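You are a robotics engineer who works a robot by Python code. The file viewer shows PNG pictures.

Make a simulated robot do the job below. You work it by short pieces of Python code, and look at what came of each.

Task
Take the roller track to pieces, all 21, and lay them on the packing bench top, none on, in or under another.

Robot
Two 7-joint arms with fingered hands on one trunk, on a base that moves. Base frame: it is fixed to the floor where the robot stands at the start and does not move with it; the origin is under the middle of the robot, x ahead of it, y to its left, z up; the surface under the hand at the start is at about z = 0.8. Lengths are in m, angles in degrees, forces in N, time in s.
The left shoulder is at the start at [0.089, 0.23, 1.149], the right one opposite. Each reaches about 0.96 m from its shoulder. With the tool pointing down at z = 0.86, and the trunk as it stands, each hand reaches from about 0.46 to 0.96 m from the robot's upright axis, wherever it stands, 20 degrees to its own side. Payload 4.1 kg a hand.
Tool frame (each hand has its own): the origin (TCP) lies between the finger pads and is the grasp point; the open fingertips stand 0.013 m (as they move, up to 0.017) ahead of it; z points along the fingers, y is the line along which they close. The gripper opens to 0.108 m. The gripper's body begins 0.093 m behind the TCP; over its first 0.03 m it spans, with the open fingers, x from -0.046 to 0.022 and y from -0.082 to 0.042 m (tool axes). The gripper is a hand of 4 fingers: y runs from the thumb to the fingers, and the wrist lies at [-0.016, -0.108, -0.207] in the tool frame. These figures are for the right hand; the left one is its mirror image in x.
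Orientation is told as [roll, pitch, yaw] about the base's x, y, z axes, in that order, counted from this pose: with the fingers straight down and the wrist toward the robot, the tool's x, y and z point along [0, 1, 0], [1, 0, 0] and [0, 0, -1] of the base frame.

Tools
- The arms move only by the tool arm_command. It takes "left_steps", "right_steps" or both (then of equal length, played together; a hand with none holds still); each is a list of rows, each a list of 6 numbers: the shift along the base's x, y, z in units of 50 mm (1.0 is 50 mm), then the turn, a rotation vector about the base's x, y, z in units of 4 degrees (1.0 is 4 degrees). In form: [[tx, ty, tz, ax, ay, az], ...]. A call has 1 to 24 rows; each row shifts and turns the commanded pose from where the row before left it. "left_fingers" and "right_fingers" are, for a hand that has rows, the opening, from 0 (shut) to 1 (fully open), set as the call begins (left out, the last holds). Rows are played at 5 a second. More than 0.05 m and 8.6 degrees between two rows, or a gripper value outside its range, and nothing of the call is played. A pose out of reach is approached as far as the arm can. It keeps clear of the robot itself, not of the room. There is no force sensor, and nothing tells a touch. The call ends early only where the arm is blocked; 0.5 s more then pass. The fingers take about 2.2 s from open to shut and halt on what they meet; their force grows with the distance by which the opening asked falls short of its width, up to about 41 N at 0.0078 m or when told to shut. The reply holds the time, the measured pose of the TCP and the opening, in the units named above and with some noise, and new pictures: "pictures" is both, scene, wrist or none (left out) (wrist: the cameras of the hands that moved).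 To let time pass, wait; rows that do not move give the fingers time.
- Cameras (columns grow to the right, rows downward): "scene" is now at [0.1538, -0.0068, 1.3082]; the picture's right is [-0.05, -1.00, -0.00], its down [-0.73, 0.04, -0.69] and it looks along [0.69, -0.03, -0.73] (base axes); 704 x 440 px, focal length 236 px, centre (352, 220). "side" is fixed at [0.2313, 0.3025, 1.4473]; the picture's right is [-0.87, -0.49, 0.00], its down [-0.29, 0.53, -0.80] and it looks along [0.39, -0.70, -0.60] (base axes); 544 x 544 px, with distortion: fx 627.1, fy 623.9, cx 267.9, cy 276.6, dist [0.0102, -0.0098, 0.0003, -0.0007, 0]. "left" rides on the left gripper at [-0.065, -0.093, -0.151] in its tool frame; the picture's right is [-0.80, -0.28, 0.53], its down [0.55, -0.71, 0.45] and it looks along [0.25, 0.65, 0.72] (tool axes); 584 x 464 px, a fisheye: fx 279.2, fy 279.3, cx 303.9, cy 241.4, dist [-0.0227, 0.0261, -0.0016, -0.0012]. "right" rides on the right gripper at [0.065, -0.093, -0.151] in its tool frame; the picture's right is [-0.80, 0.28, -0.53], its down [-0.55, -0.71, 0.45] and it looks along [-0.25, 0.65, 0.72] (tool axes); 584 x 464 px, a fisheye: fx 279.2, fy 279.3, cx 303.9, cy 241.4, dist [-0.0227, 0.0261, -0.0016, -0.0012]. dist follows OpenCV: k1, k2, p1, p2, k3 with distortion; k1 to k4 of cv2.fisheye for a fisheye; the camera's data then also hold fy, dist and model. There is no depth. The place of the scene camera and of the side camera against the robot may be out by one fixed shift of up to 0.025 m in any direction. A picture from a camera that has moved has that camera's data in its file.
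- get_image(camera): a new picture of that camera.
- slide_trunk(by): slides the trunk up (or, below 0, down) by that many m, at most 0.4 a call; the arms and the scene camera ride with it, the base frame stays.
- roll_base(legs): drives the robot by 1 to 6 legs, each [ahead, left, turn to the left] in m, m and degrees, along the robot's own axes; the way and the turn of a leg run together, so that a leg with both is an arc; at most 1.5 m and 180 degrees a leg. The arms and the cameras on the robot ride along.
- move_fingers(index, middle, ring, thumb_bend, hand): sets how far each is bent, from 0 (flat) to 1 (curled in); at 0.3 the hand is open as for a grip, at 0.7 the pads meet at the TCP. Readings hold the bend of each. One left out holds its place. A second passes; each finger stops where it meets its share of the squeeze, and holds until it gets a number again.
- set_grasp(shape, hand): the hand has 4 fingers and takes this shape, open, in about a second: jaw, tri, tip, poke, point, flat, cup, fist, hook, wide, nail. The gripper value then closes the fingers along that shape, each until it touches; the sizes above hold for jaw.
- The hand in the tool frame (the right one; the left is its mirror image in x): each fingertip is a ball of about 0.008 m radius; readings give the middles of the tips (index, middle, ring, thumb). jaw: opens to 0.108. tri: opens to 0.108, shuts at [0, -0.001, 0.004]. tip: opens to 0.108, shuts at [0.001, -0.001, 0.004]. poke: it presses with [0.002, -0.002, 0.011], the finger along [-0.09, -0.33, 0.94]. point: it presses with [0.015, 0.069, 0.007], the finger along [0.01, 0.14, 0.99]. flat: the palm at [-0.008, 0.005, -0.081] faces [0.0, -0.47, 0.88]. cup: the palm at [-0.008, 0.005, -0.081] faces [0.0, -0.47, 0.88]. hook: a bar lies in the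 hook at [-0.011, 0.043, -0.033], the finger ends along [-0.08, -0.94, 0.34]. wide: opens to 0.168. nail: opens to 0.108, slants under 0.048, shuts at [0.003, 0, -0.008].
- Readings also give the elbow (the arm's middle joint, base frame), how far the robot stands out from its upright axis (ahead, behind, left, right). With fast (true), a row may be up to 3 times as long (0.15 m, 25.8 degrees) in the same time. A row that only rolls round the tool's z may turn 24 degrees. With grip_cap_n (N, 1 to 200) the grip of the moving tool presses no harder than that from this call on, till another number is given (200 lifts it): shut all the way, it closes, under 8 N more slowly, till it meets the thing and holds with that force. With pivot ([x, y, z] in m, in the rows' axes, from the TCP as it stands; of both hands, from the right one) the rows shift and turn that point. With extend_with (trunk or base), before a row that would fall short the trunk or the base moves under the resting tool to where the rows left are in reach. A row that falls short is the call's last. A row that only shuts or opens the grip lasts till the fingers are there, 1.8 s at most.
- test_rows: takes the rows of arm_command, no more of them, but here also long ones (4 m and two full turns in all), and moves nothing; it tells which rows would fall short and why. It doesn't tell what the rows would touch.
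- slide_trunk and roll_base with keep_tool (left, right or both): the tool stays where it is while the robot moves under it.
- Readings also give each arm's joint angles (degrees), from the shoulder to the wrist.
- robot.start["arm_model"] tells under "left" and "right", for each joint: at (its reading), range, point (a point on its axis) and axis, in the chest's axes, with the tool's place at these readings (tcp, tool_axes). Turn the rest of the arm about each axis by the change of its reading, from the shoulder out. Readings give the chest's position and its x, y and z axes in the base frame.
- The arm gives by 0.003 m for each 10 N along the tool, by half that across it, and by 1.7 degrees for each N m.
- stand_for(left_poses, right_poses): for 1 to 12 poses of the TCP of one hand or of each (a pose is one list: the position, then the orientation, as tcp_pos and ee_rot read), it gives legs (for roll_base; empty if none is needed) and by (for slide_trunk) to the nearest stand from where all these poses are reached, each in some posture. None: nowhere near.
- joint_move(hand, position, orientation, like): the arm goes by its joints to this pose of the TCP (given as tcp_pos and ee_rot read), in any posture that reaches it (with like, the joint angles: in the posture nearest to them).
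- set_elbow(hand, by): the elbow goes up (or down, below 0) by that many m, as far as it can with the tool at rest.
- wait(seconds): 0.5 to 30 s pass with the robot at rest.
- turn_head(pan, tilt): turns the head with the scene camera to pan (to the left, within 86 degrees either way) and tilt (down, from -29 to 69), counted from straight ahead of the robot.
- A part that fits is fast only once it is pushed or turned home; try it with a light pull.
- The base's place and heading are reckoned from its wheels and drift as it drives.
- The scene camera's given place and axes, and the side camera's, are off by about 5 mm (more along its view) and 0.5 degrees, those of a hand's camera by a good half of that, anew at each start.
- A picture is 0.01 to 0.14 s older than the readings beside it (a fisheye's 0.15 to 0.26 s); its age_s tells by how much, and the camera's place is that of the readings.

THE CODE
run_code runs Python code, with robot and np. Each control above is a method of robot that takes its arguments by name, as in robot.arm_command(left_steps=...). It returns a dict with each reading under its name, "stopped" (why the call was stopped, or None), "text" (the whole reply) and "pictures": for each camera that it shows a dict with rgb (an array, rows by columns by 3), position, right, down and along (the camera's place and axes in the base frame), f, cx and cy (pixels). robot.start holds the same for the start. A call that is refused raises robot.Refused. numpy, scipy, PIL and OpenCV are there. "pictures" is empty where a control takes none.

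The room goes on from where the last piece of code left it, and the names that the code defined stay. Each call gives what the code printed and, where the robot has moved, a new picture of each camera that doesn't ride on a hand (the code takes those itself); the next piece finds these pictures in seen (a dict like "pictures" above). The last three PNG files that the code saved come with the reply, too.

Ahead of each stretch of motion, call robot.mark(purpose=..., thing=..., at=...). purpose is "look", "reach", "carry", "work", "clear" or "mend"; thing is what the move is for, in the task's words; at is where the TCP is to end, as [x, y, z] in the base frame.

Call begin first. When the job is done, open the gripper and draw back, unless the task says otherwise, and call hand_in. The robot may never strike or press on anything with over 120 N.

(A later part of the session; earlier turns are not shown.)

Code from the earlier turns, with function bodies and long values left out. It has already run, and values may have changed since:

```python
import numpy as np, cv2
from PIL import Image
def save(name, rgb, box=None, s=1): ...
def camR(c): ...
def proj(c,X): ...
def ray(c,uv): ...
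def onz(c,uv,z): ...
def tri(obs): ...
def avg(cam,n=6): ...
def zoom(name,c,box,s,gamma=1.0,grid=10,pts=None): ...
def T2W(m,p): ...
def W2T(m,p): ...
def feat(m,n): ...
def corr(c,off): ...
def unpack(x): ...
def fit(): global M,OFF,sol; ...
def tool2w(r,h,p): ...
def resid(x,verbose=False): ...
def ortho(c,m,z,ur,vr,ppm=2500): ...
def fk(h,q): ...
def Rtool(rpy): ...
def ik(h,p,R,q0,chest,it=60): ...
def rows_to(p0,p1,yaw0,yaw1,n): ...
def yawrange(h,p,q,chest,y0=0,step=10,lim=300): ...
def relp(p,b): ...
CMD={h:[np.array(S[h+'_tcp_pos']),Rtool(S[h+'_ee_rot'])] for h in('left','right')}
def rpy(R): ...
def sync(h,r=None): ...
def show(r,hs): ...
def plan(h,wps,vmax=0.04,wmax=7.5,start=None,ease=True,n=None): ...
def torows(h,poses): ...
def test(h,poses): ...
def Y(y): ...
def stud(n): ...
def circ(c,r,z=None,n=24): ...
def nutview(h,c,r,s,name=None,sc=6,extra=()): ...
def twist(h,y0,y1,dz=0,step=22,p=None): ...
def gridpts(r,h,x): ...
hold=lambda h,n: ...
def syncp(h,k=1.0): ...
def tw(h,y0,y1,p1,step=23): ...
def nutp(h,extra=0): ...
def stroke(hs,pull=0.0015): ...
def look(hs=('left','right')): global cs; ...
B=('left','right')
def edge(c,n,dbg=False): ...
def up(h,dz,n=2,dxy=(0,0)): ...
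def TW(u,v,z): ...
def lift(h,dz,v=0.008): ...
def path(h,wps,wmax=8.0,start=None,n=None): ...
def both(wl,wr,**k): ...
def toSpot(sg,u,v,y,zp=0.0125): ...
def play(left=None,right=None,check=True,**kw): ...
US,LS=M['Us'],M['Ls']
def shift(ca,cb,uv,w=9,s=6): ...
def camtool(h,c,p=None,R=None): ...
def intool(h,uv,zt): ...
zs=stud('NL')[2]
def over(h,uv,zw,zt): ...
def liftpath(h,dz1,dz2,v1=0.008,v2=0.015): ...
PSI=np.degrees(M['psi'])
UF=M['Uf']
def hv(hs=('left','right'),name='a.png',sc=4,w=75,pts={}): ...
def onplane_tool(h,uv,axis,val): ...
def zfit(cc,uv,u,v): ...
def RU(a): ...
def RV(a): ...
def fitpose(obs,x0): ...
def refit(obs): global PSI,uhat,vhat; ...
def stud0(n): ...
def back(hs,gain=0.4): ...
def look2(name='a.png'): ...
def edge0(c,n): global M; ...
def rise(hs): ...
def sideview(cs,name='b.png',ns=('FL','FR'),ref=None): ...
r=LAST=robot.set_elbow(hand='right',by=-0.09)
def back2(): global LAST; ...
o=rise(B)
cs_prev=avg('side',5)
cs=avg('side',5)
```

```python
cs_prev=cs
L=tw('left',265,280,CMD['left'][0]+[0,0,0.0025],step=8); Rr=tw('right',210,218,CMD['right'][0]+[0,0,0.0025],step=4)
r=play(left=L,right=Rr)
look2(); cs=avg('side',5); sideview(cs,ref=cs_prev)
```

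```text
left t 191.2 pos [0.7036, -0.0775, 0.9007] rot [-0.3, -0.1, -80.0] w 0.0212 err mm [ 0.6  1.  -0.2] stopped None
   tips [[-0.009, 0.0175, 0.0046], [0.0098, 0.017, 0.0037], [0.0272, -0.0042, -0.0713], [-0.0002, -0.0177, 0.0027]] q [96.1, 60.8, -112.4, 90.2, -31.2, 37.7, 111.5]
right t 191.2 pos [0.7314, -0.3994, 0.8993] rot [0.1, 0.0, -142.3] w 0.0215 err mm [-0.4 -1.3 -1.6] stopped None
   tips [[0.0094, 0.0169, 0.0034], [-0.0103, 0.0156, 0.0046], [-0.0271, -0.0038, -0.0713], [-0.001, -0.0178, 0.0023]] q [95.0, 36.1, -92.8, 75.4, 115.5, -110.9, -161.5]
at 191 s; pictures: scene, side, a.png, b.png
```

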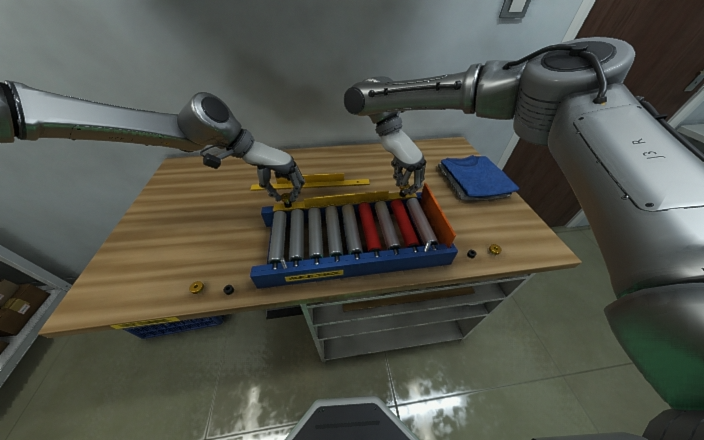

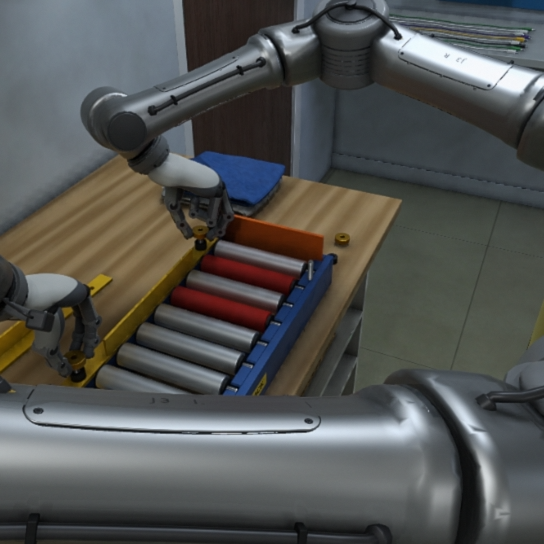

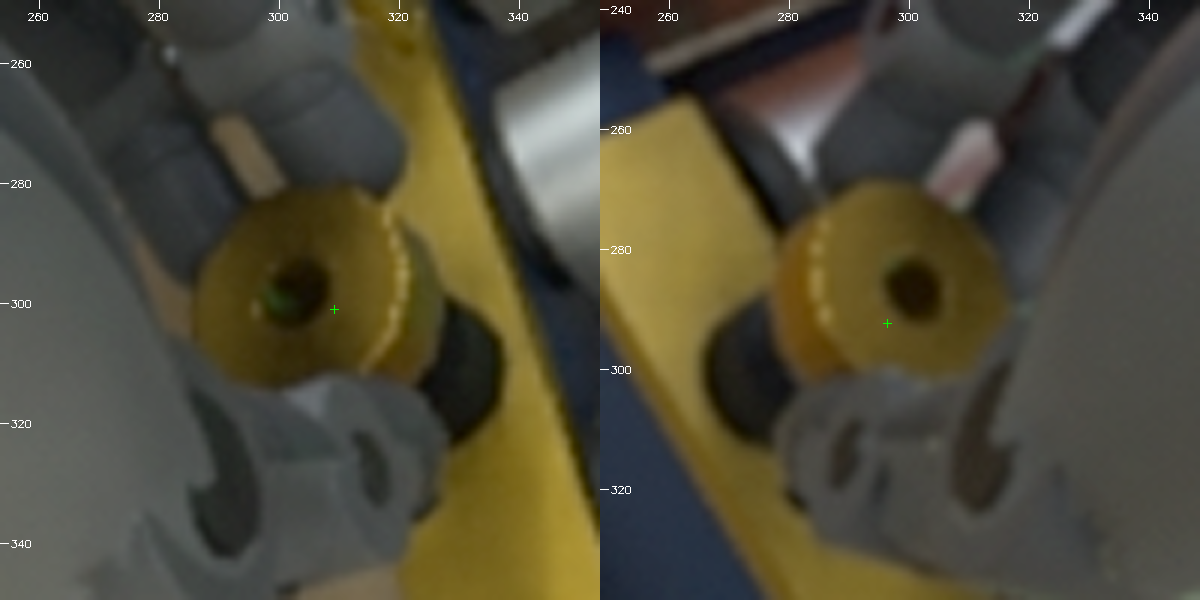

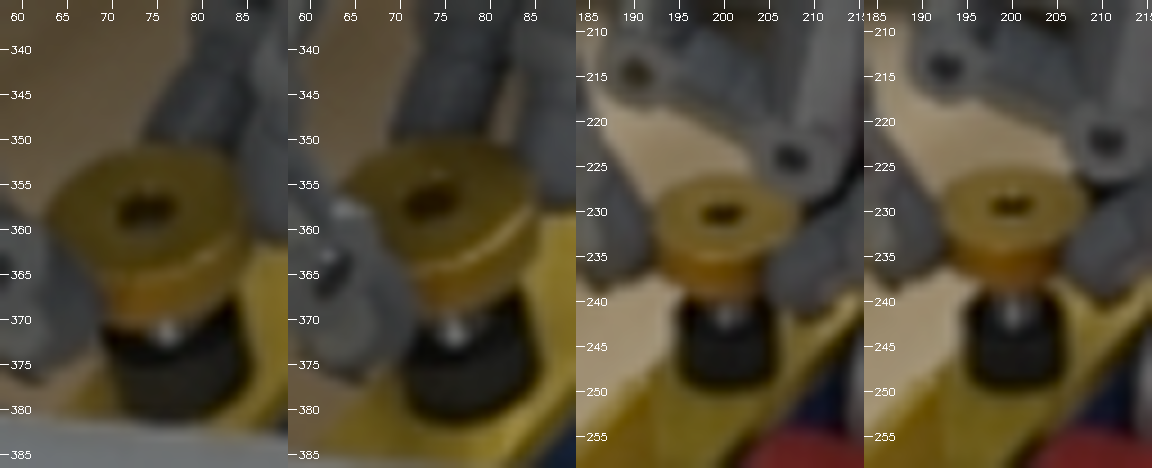

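```python
syncp('left',0.3); syncp('right',0.3)
robot.mark(purpose='carry',thing='far thumb nuts',at=TW(0.215,0.43,0.012).tolist())
pl=CMD['left'][0]; pr=CMD['right'][0]
L,Rr=both([(pl+[0,0,0.014],Y(275),0.007),(pl+[0,0,0.038],Y(265),0.015)],[(pr+[0,0,0.014],Y(210),0.007),(pr+[0,0,0.038],Y(198),0.015)])
r=play(left=L,right=Rr)
assert r['left_gripper_width']>0.016 and r['right_gripper_width']>0.016
hv(sc=5,w=60,name='b.png')
wl=[(TW(0.18,0.36,0.125),Y(265),0.04),(TW(0.215,0.43,0.08),Y(265),0.04),(TW(0.215,0.43,0.04),Y(265),0.03),(TW(0.215,0.43,0.0122),Y(265),0.01)]
wr=[(TW(0.06,-0.285,0.13),Y(175),0.04),(TW(0.055,-0.305,0.09),Y(170),0.04),(TW(0.055,-0.305,0.04),Y(170),0.03),(TW(0.055,-0.305,0.0122),Y(170),0.01)]
L,Rr=both(wl,wr)
r=play(left=L,right=Rr)
hv(sc=5,w=60)
```

```text
left t 192.7 pos [0.7021, -0.0777, 0.939] rot [-0.1, -0.1, -94.9] w 0.0219 err mm [-1.1  0.5  0.1] stopped None
   tips [[-0.0103, 0.0173, 0.004], [0.0099, 0.0188, 0.0041], [0.0272, -0.0042, -0.0713], [0.0008, -0.0184, 0.0031]] q [96.5, 59.3, -108.0, 84.1, -29.0, 52.8, 99.4]
right t 192.7 pos [0.7302, -0.3968, 0.9374] rot [0.1, 0.1, -162.4] w 0.0219 err mm [-1.5  1.7 -1.1] stopped None
   tips [[0.0098, 0.018, 0.0036], [-0.009, 0.0164, 0.004], [-0.0271, -0.0038, -0.0713], [-0.0007, -0.0191, 0.0018]] q [96.4, 37.2, -89.6, 68.3, 125.4, -113.2, -146.6]
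left t 195.9 pos [0.7989, 0.201, 0.8173] rot [-0.1, -0.1, -94.8] w 0.0213 err mm [ 1.   0.4 -1.7] stopped None
   tips [[-0.0088, 0.0167, 0.0041], [0.0099, 0.0188, 0.0041], [0.0272, -0.0042, -0.0713], [0.0008, -0.0184, 0.0031]] q [74.5, 43.5, -142.3, 12.1, 15.0, 93.6, 54.5]
right t 195.9 pos [0.7026, -0.5437, 0.8183] rot [0.2, 0.1, 170.2] w 0.0227 err mm [-1.8  2.  -0.7] stopped None
   tips [[0.0098, 0.018, 0.0036], [-0.009, 0.0164, 0.004], [-0.0271, -0.0038, -0.0713], [-0.0007, -0.0191, 0.0018]] q [84.2, 51.4, -95.2, 70.9, 127.1, -98.1, -139.0]
at 196 s; pictures: scene, side, b.png, a.png
```

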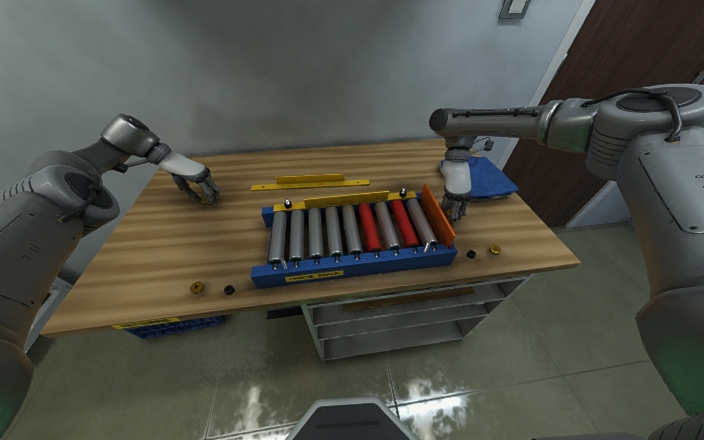

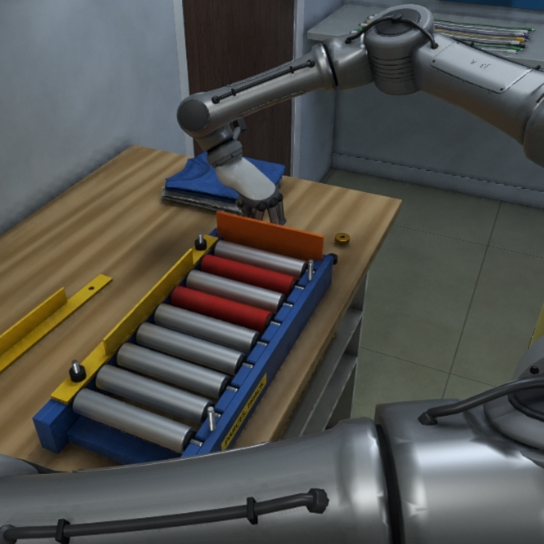

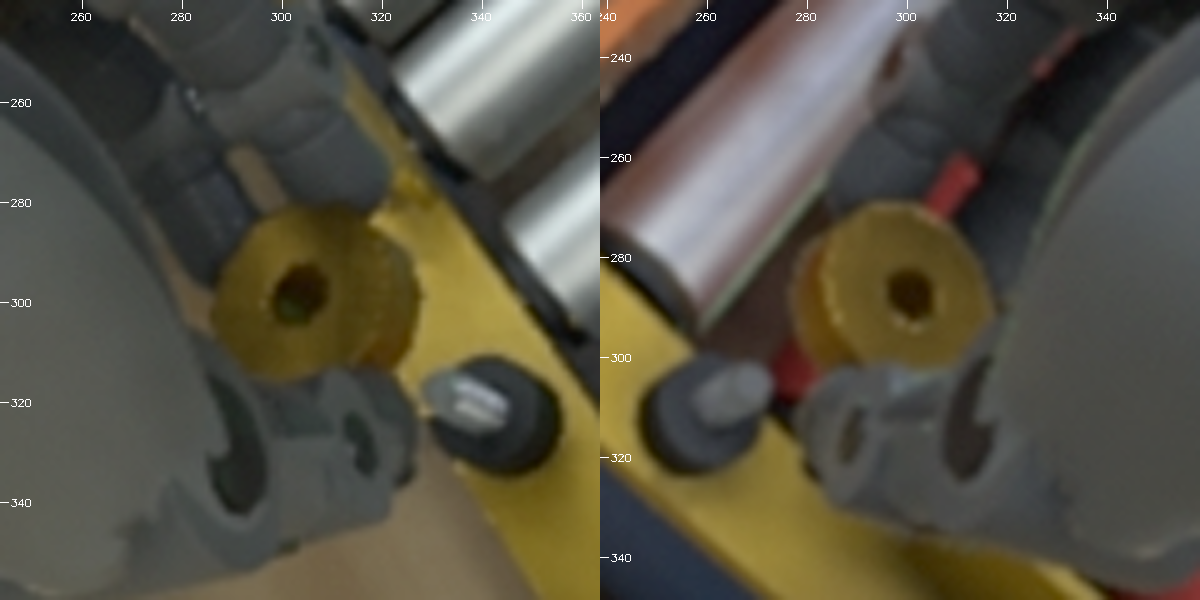

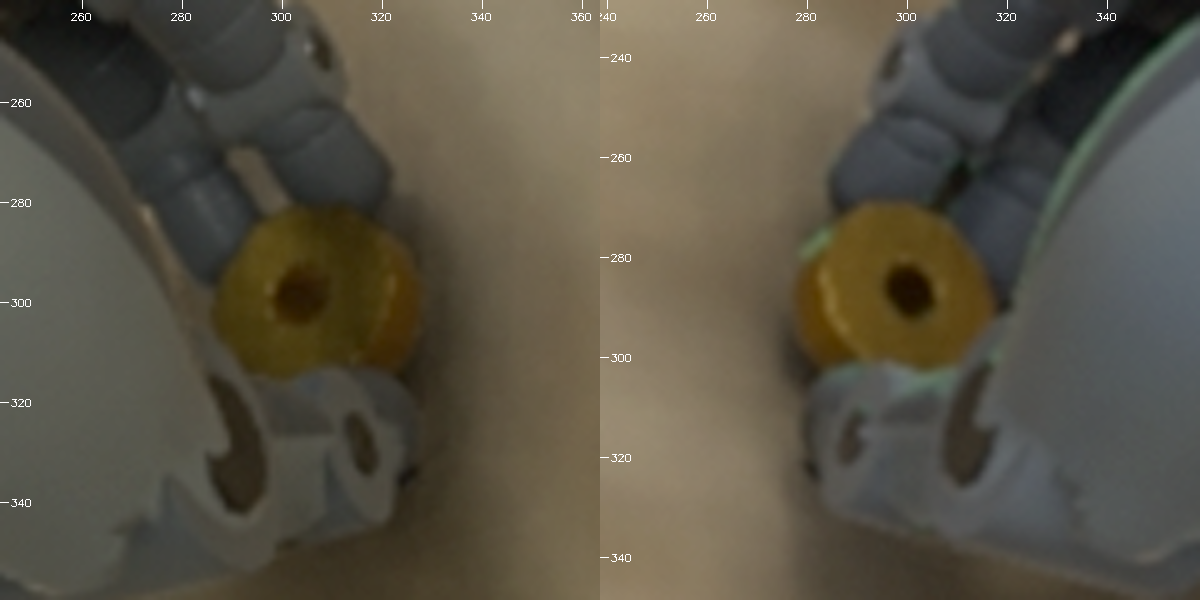

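```python
syncp('left',0.3); syncp('right',0.3)
robot.mark(purpose='clear',thing='far thumb nuts',at=(CMD['left'][0]+[0,0,0.03]).tolist())
r=play(left=hold('left',1)+lift('left',0.03,0.02),right=hold('right',1)+lift('right',0.03,0.02),lf=0.30,rf=0.30,quiet=True)
robot.mark(purpose='reach',thing='far spacers',at=TW(US,LS,0.072).tolist())
wl=[(TW(0.18,0.36,0.115),Y(255),0.04),(TW(US+0.005,LS+0.02,0.128),Y(228),0.04),(TW(US,LS,0.113),Y(225),0.02)]
wr=[(TW(0.06,-0.295,0.128),Y(175),0.04),(TW(US,-LS-0.02,0.133),Y(183),0.04),(TW(US,-LS,0.115),Y(185),0.02)]
L,Rr=both(wl,wr)
r=play(left=L,right=Rr)
hv(sc=6,w=50,pts={'left':[stud('FL')],'right':[stud('FR')]})
```

```text
left t 200.8 pos [0.7031, -0.0782, 0.921] rot [0.0, 0.2, -135.3] w 0.0326 err mm [0.1 0.3 1.2] stopped None
   tips [[-0.0097, 0.0237, 0.0034], [0.01, 0.0226, 0.0037], [0.0276, -0.0083, -0.0606], [0.0016, -0.0241, 0.0028]] q [89.3, 47.2, -96.9, 65.0, -37.2, 84.8, 69.4]
right t 200.8 pos [0.7317, -0.4002, 0.922] rot [0.2, 0.2, -175.0] w 0.0318 err mm [-0.1 -2.1  0.2] stopped None
   tips [[0.0081, 0.0241, 0.0042], [-0.0091, 0.0233, 0.0042], [-0.0261, -0.0078, -0.0605], [-0.0015, -0.0255, 0.003]] q [94.9, 37.8, -90.1, 65.9, 129.4, -109.0, -137.7]
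at 201 s; pictures: scene, side, a.png
```

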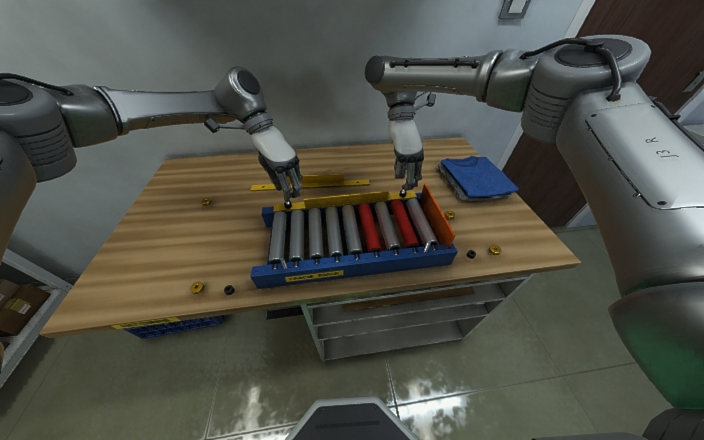

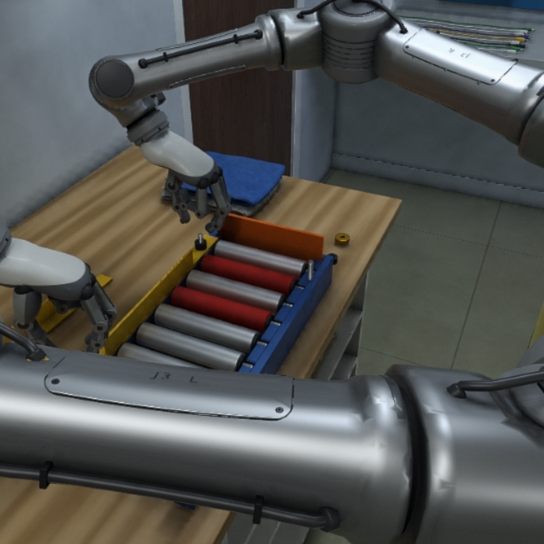

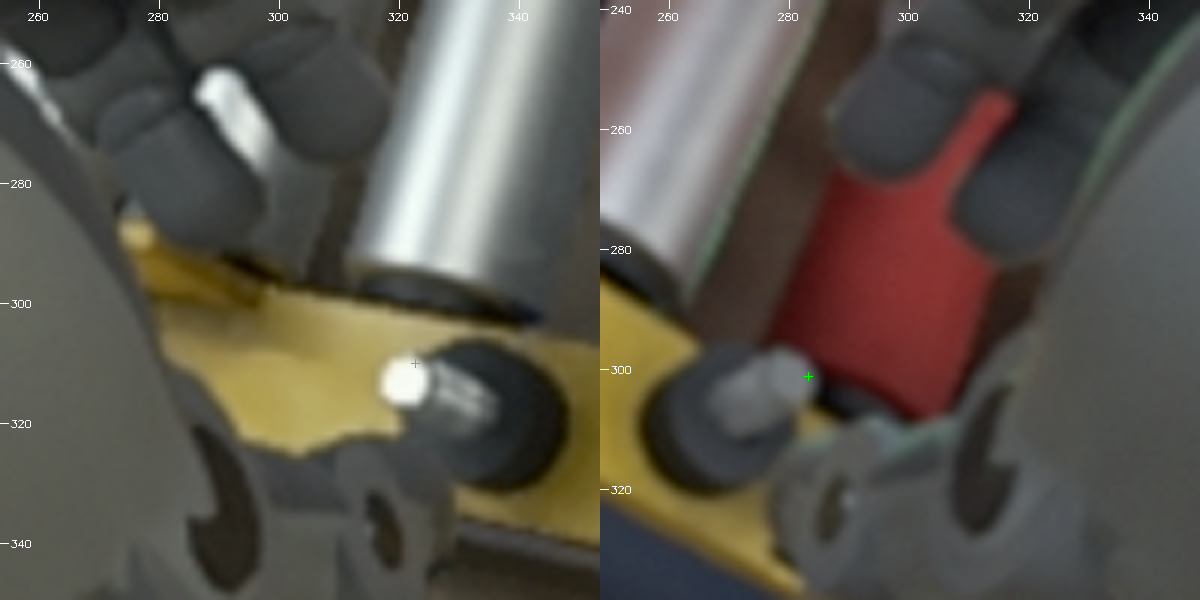

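```python
def over(h,uv,zw,zt,g=0.5):
    syncp(h,g); d=intool(h,uv,CMD[h][0][2]-zw); print(h,'in tool mm',np.round(d*1000,1)); d[2]=0
    p=CMD[h][0]+CMD[h][1]@d; p[2]=zt; return p
pl=over('left',(321.2,312.5),zs,0.8788); pr=over('right',(280.7,300.7),zs,0.8788)
L,Rr=both([(pl+[0,0,0.02],Y(225),0.015),(pl,Y(225),0.01)],[(pr+[0,0,0.02],Y(185),0.015),(pr,Y(185),0.01)])
r=play(left=L,right=Rr)
hv(sc=6,w=50)
```

```text
left in tool mm [ 1.8 -1.  25.4]
right in tool mm [ 0.  -1.  26.9]
left t 202.1 pos [0.7042, -0.079, 0.8773] rot [0.0, 0.1, -135.3] w 0.0325 err mm [-0.8 -0.1 -1.5] stopped None
   tips [[-0.0097, 0.0237, 0.0034], [0.01, 0.0226, 0.0037], [0.0276, -0.0083, -0.0606], [0.0016, -0.0241, 0.0028]] q [86.0, 45.4, -97.4, 63.3, -38.3, 82.5, 67.2]
right t 202.1 pos [0.7314, -0.3989, 0.8797] rot [0.2, -0.1, -175.0] w 0.032 err mm [-1.4  0.2  0.9] stopped None
   tips [[0.0081, 0.0241, 0.0042], [-0.0094, 0.0234, 0.0044], [-0.0261, -0.0078, -0.0605], [-0.0015, -0.0255, 0.003]] q [91.7, 35.9, -91.2, 64.6, 127.4, -106.4, -139.3]
at 202 s; pictures: scene, side, a.png
```

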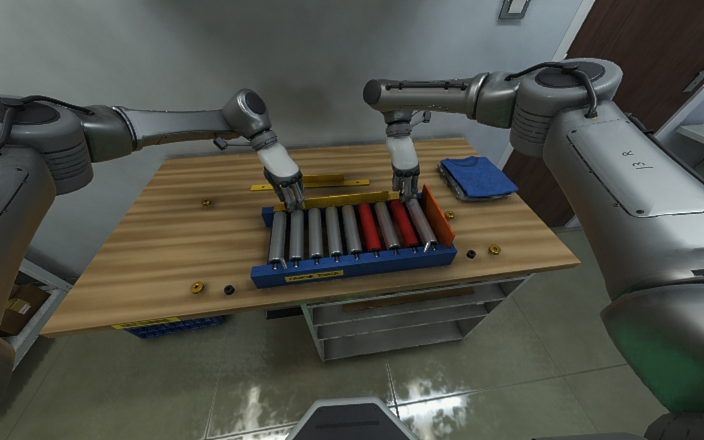

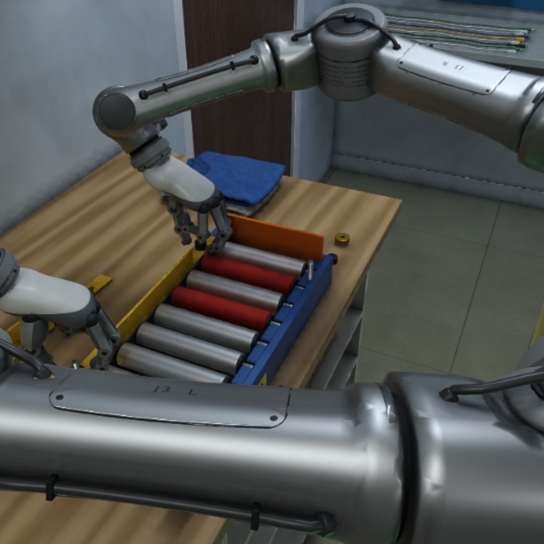

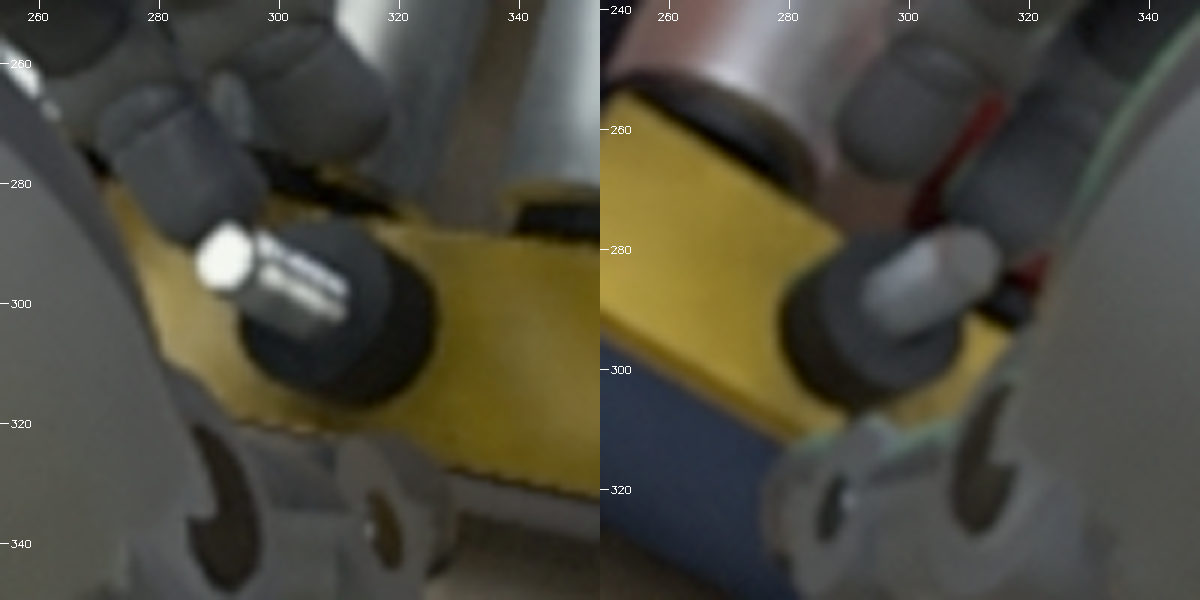

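```python
print(np.round(intool('left',(291,292.5),-0.0167)*1000,1),np.round(intool('right',(310,281.5),-0.016)*1000,1))
r=play(left=hold('left',1),right=hold('right',1),lf=0,rf=0,grip_cap_n=8)
hv(sc=6,w=50,name='b.png')
robot.mark(purpose='carry',thing='far spacers',at=TW(0.215,0.36,0.013).tolist())
if r['left_gripper_width']>0.009 and r['right_gripper_width']>0.009:
    r=play(left=liftpath('left',0.034,0.056),right=liftpath('right',0.034,0.056))
hv(sc=6,w=50)
```

```text
[ -0.8  -0.5 -16.7] [  1.   -1.1 -16. ]
left t 203.5 pos [0.7039, -0.0791, 0.877] rot [0.0, 0.1, -135.3] w 0.0123 err mm [-1.1 -0.2 -1.8] stopped None
   tips [[-0.0097, 0.0122, 0.0045], [0.0094, 0.0125, 0.0045], [0.0268, -0.0086, -0.0609], [0.0, -0.0165, 0.0029]] q [86.0, 45.3, -97.5, 63.2, -38.4, 82.5, 67.2]
right t 203.5 pos [0.7322, -0.3987, 0.8784] rot [0.2, -0.1, -175.0] w 0.0127 err mm [-0.6  0.4 -0.4] stopped None
   tips [[0.0101, 0.0127, 0.0051], [-0.0095, 0.014, 0.0057], [-0.0261, -0.0078, -0.0605], [-0.0005, -0.0181, 0.0032]] q [91.6, 35.9, -91.2, 64.6, 127.3, -106.4, -139.2]
left t 206.2 pos [0.703, -0.0791, 0.9343] rot [0.0, 0.1, -135.3] w 0.0105 err mm [-2.  -0.2 -0.5] stopped None
   tips [[-0.0103, 0.0108, 0.0051], [0.0086, 0.0125, 0.0035], [0.0267, -0.0032, -0.0704], [-0.0007, -0.0165, 0.0026]] q [90.2, 47.4, -96.0, 64.4, -37.2, 86.3, 70.1]
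right t 206.2 pos [0.7331, -0.398, 0.9348] rot [0.2, 0.0, -175.1] w 0.0122 err mm [ 0.3  1.1 -0. ] stopped None
   tips [[0.0104, 0.0118, 0.0046], [-0.0096, 0.0129, 0.0028], [-0.0276, -0.0036, -0.0705], [-0.0006, -0.0165, 0.0031]] q [96.1, 37.9, -90.0, 65.2, 130.4, -110.4, -137.7]
at 206 s; pictures: scene, side, b.png, a.png
```

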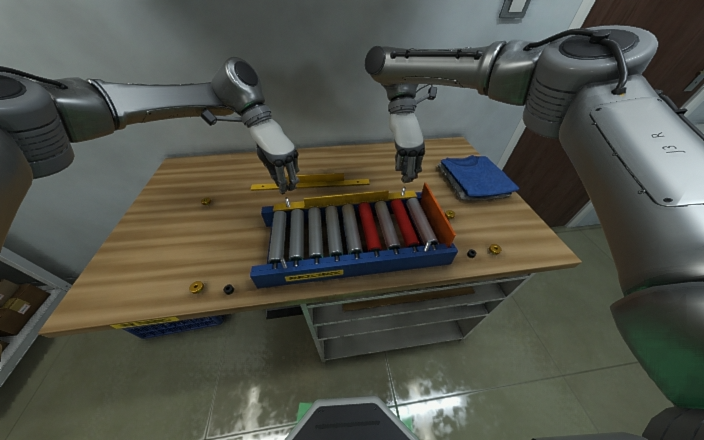

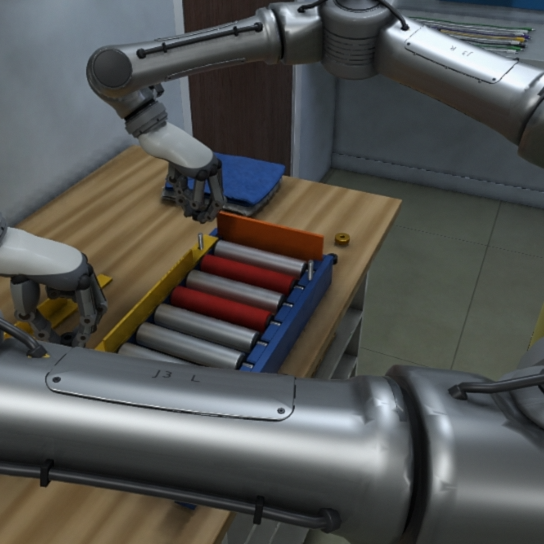

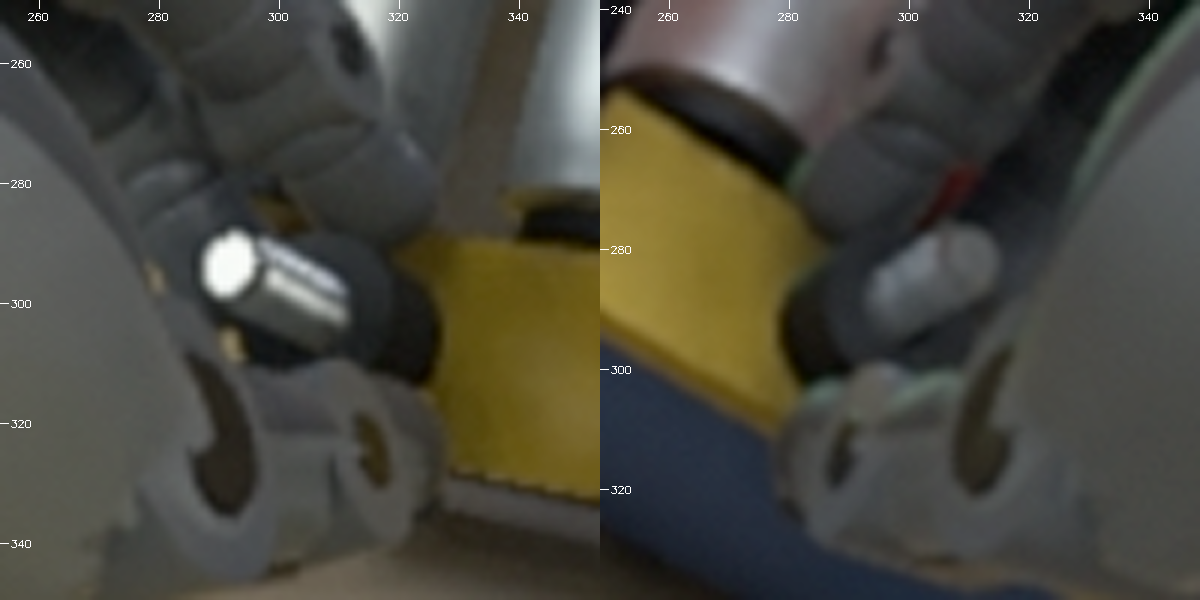

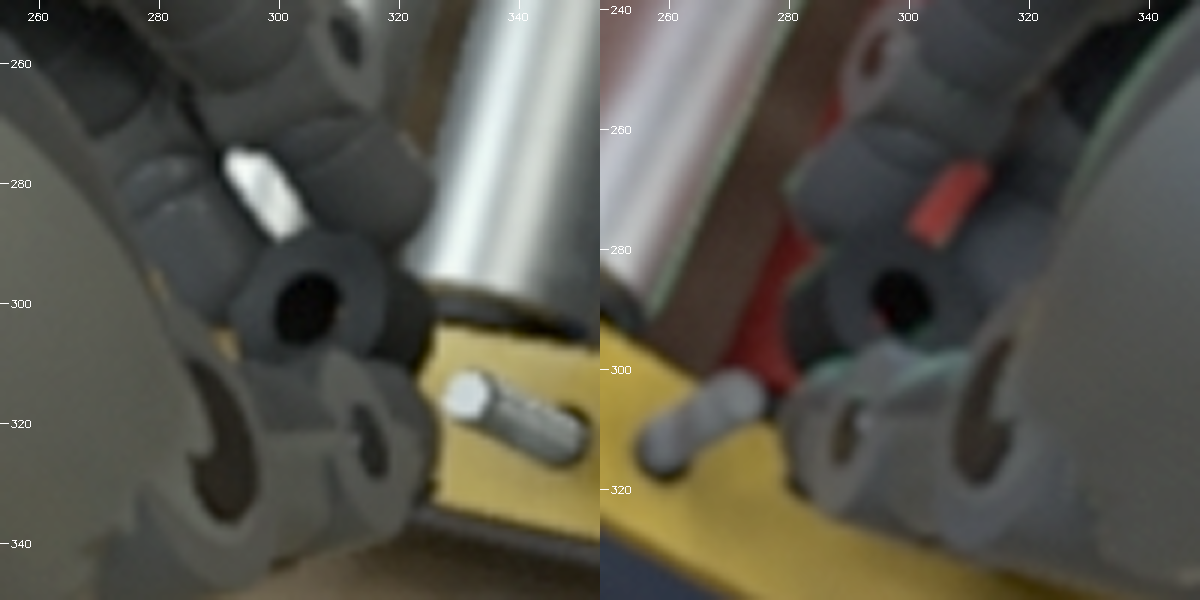

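```python
syncp('left',0.4); syncp('right',0.4)
wl=[(TW(0.17,0.30,0.12),Y(235),0.04),(TW(0.215,0.36,0.07),Y(245),0.035),(TW(0.215,0.36,0.04),Y(245),0.03),(TW(0.215,0.36,0.0128),Y(245),0.01)]
wr=[(TW(0.02,-0.285,0.13),Y(140),0.04),(TW(-0.015,-0.31,0.09),Y(115),0.04),(TW(-0.015,-0.31,0.04),Y(100),0.03),(TW(-0.015,-0.31,0.0128),Y(100),0.01)]
L,Rr=both(wl,wr)
r=play(left=L,right=Rr)
hv(sc=6,w=50)
```

```text
Traceback (most recent call last):
  File "code70", line 6, in <module>
    r=play(left=L,right=Rr)
  File "code32", line 10, in play
    if not t.startswith('every row'): raise RuntimeError('not played: '+t)
                                      ^^^^^^^^^^^^^^^^^^^^^^^^^^^^^^^^^^^^
RuntimeError: not played: left hand would fall short: row 10, 14 (row 10: joint 3 at its end (1 is at the shoulder); short by 0.011 m and 1.0 degrees; the last pose is in reach with the trunk moved by -0.05 m; with extend_with the robot looks for a place from which the rows are in reach)
at 206 s; pictures: scene, side
```

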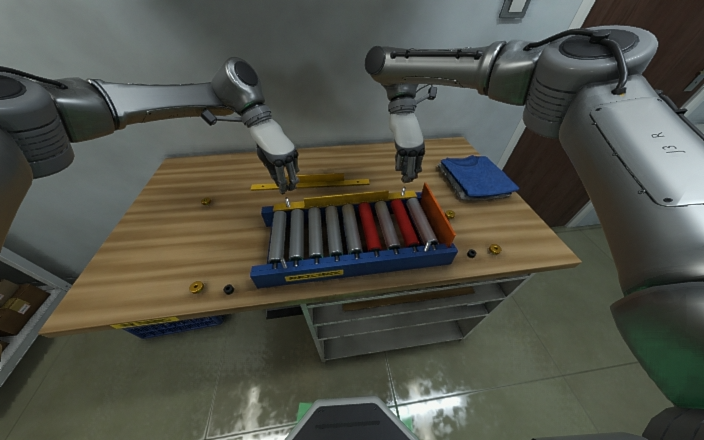

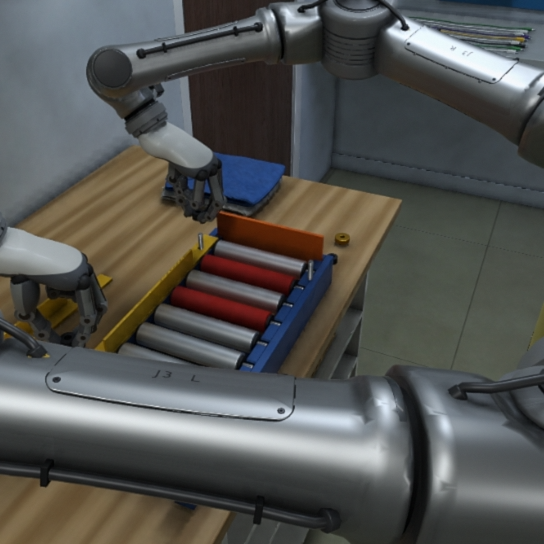

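```python
wl=[(TW(0.17,0.30,0.12),Y(250),0.04),(TW(0.212,0.36,0.07),Y(275),0.035),(TW(0.212,0.36,0.04),Y(275),0.03),(TW(0.212,0.36,0.0128),Y(275),0.01)]
L,Rr=both(wl,wr)
r=play(left=L,right=Rr)
hv(sc=6,w=50)
```

```text
left t 210.4 pos [0.8023, 0.1293, 0.821] rot [-0.1, 0.0, -85.3] w 0.0102 err mm [ 1.1 -1.4  1.4] stopped None
   tips [[-0.01, 0.0114, 0.004], [0.0086, 0.0125, 0.0035], [0.0267, -0.0032, -0.0704], [-0.0007, -0.0165, 0.0026]] q [72.9, 54.1, -95.6, 40.8, -29.4, 72.2, 78.4]
right t 210.4 pos [0.6333, -0.5558, 0.8189] rot [0.1, 0.2, 99.8] w 0.0125 err mm [-1.8  1.2 -0.7] stopped None
   tips [[0.0091, 0.0109, 0.0049], [-0.0089, 0.0128, 0.0037], [-0.0276, -0.0036, -0.0705], [-0.0006, -0.0165, 0.0031]] q [85.9, 76.9, -102.6, 99.5, 141.3, -53.9, -86.5]
at 210 s; pictures: scene, side, a.png
```

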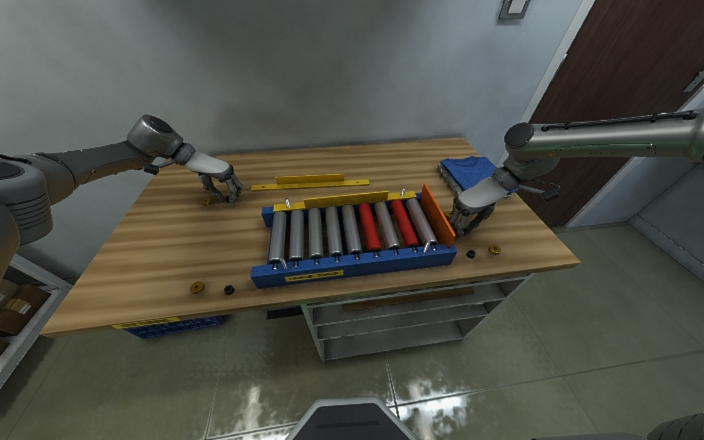

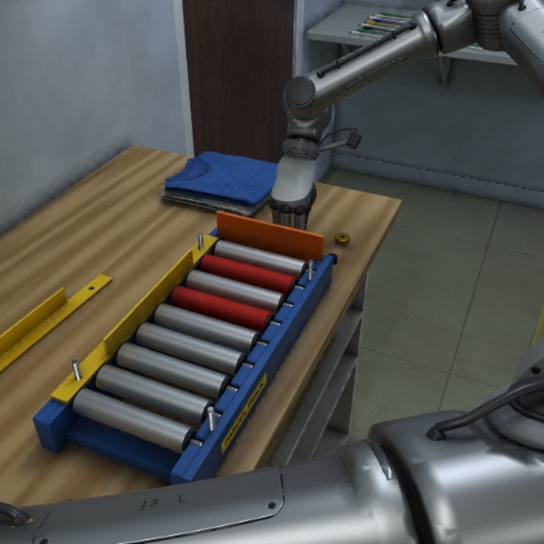

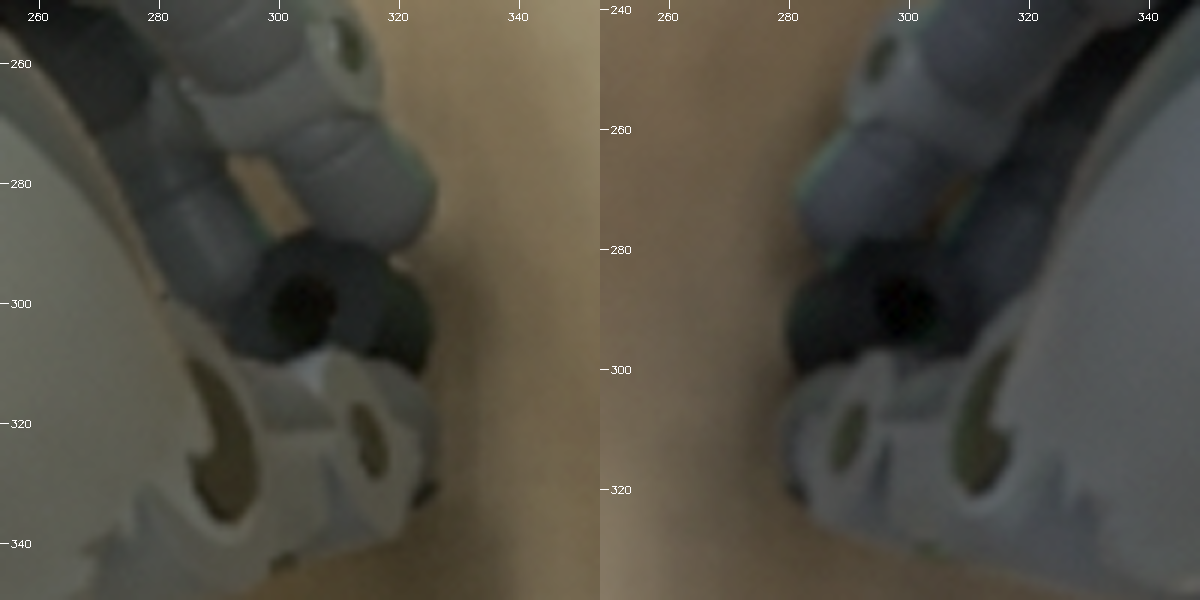

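```python
syncp('left',0.4); syncp('right',0.4)
robot.mark(purpose='clear',thing='far spacers',at=(CMD['left'][0]+[0,0,0.03]).tolist())
r=play(left=hold('left',1)+lift('left',0.03,0.02),right=hold('right',1)+lift('right',0.03,0.02),lf=0.26,rf=0.26,quiet=True)
robot.mark(purpose='reach',thing='far side guide',at=TW(UF,0,0.079).tolist())
wl=[(TW(0.17,0.35,0.11),Y(275),0.03),(TW(0.0,0.29,0.125),Y(270+PSI),0.03)]
wr=[(TW(0.0,-0.295,0.128),Y(80),0.04),(TW(UF-0.01,-0.04,0.135),Y(PSI+5),0.04),(TW(UF,0,0.115),Y(PSI),0.02)]
L,Rr=both(wl,wr)
r=play(left=L,right=Rr)
fence=np.array([TW(UF,v,M['Hf']) for v in np.arange(-0.1141,0.115,0.0228)])
hv(('right',),sc=3,w=170,pts={'right':fence})
csc=avg('scene',5)
Image.fromarray(ortho(corr(csc,OFF['scene']),M,0,(-.25,.6),(-.7,.8),800)).save('b.png')
```

```text
left t 216.9 pos [0.5959, 0.0438, 0.9314] rot [-0.1, 0.0, -85.3] w 0.0266 err mm [-0.4  1.9 -0.4] stopped None
   tips [[-0.0095, 0.0219, 0.0045], [0.0092, 0.0207, 0.0039], [0.0269, -0.0085, -0.0611], [0.0011, -0.0228, 0.0038]] q [83.6, 84.7, -95.5, 105.1, -43.8, 50.5, 109.4]
right t 216.9 pos [0.7069, -0.2388, 0.9224] rot [0.0, 0.4, 5.0] w 0.0278 err mm [-0.   0.5  0.6] stopped None
   tips [[0.0088, 0.0214, 0.0053], [-0.0096, 0.0226, 0.0036], [-0.0273, -0.0086, -0.0601], [-0.0012, -0.0228, 0.0028]] q [106.1, 45.2, -108.5, 119.9, 54.2, -60.2, 107.3]
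at 217 s; pictures: scene, side, a.png, b.png
```

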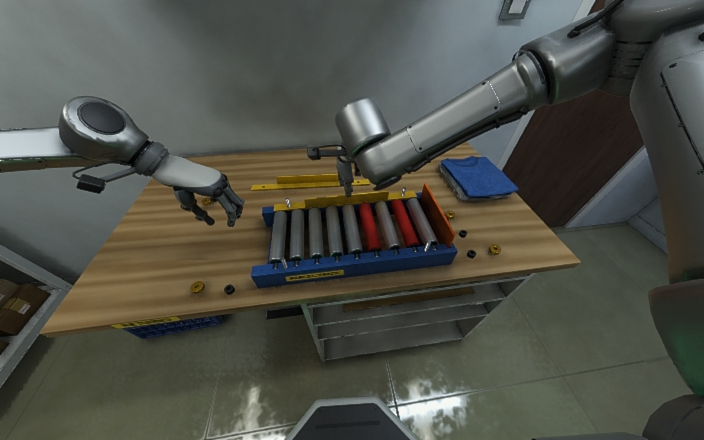

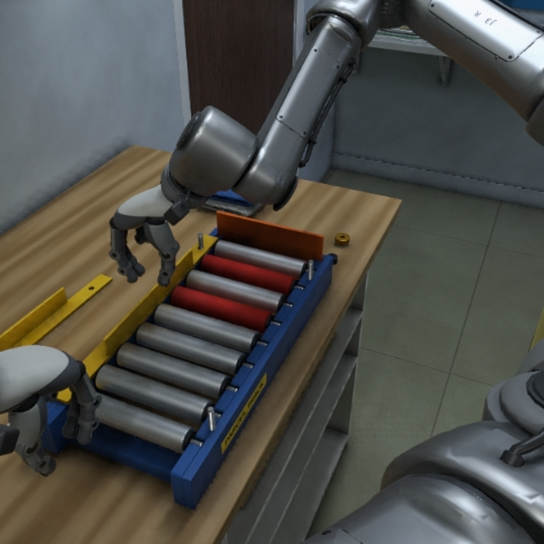

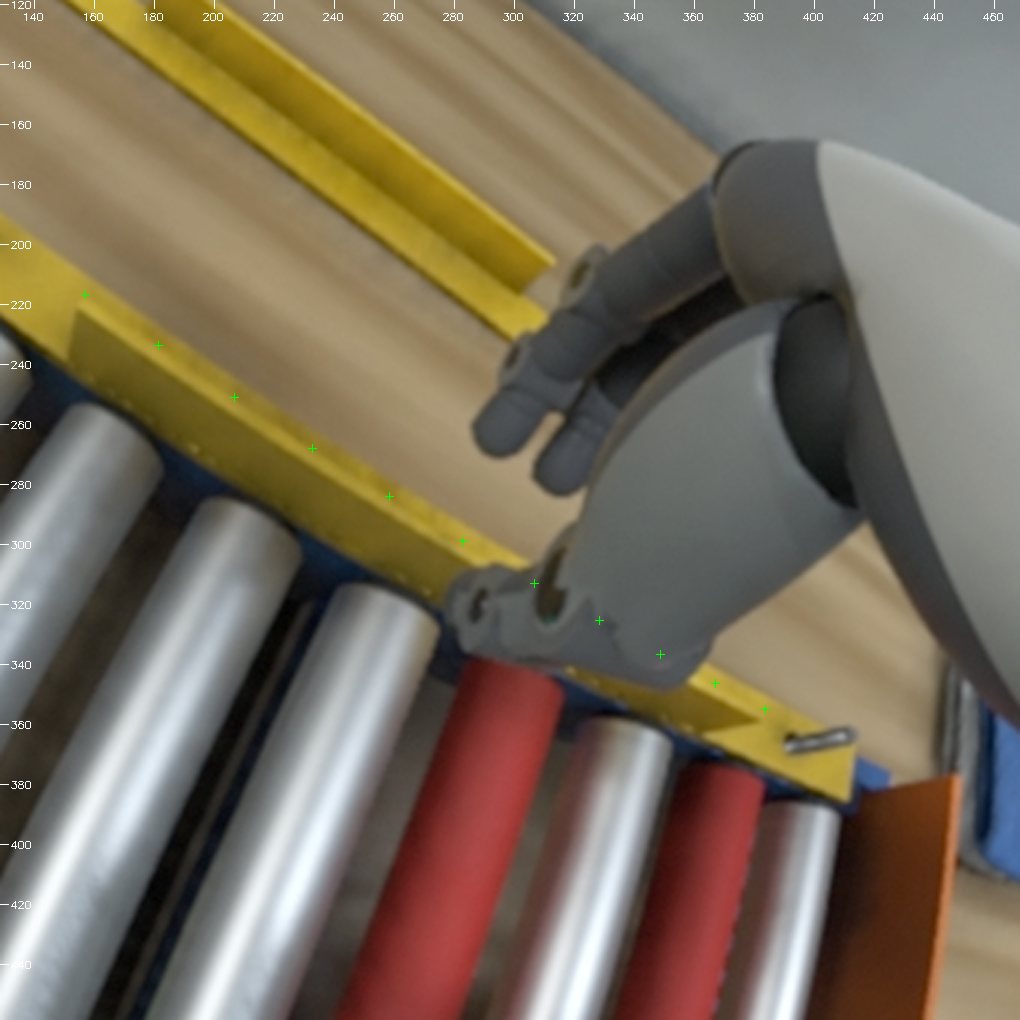

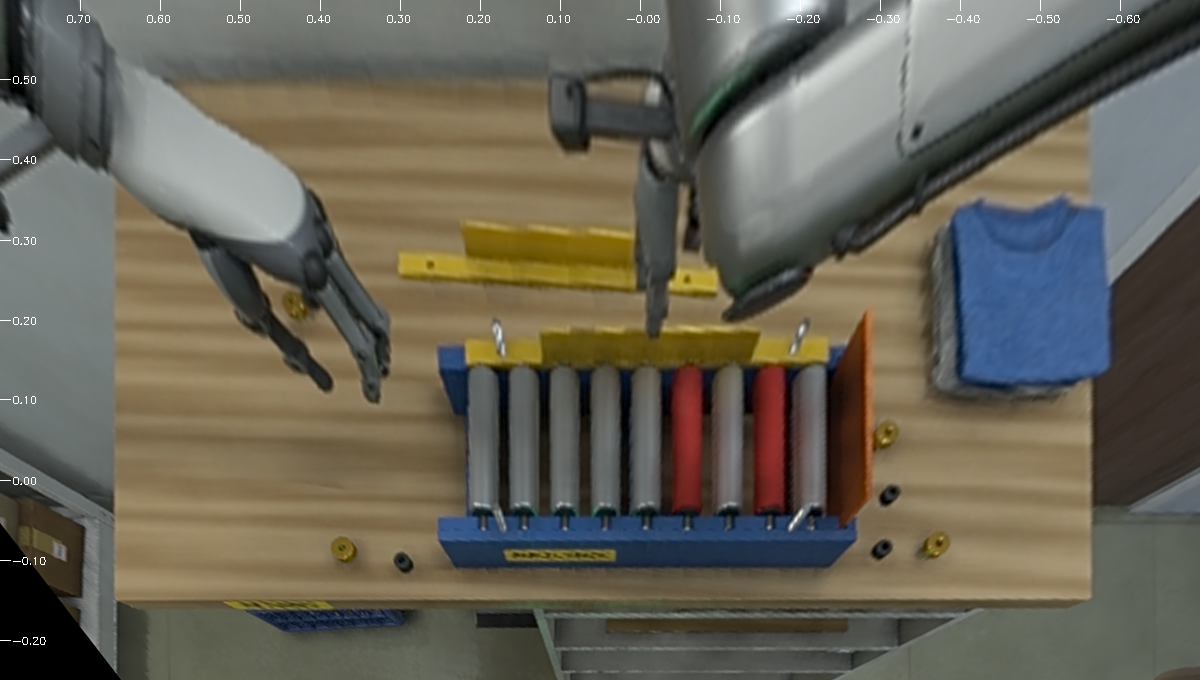

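```python
syncp('right',0.4)
pg=TW(UF-0.0012,0,0.0812)
r=play(right=path('right',[(pg,Y(PSI),0.012)]),quiet=True)
r=play(right=hold('right',1),rf=0,grip_cap_n=20)
robot.mark(purpose='carry',thing='far side guide',at=TW(0.172,0.10,0.027).tolist())
r=play(right=path('right',[(pg+[0,0,0.02],Y(PSI),0.007)]))
hv(('right',),sc=3,w=170)
cs=avg('side',3); zoom('b.png',cs,(20,180,260,420),4,0.7,grid=20)
```

```text
right t 219.6 pos [0.7076, -0.2404, 0.8856] rot [0.0, 0.3, 5.0] w 0.0011 err mm [ 1.9 -1.  -2.4] stopped None
   tips [[0.0085, 0.0065, 0.0043], [-0.0075, 0.0055, 0.0036], [-0.0268, -0.0084, -0.0611], [0.0014, -0.0083, 0.0021]] q [102.6, 43.4, -110.2, 118.9, 49.1, -60.0, 110.1]
right t 220.9 pos [0.7066, -0.2401, 0.9054] rot [0.0, 0.4, 5.0] w 0.0 err mm [ 0.9 -0.7 -2.6] stopped None
   tips [[0.0085, 0.0065, 0.0043], [-0.0061, 0.0062, 0.004], [-0.0263, -0.0046, -0.0711], [0.0011, -0.0086, 0.0021]] q [104.2, 44.4, -109.3, 119.8, 51.6, -60.4, 108.8]
at 221 s; pictures: scene, side, a.png, b.png
```

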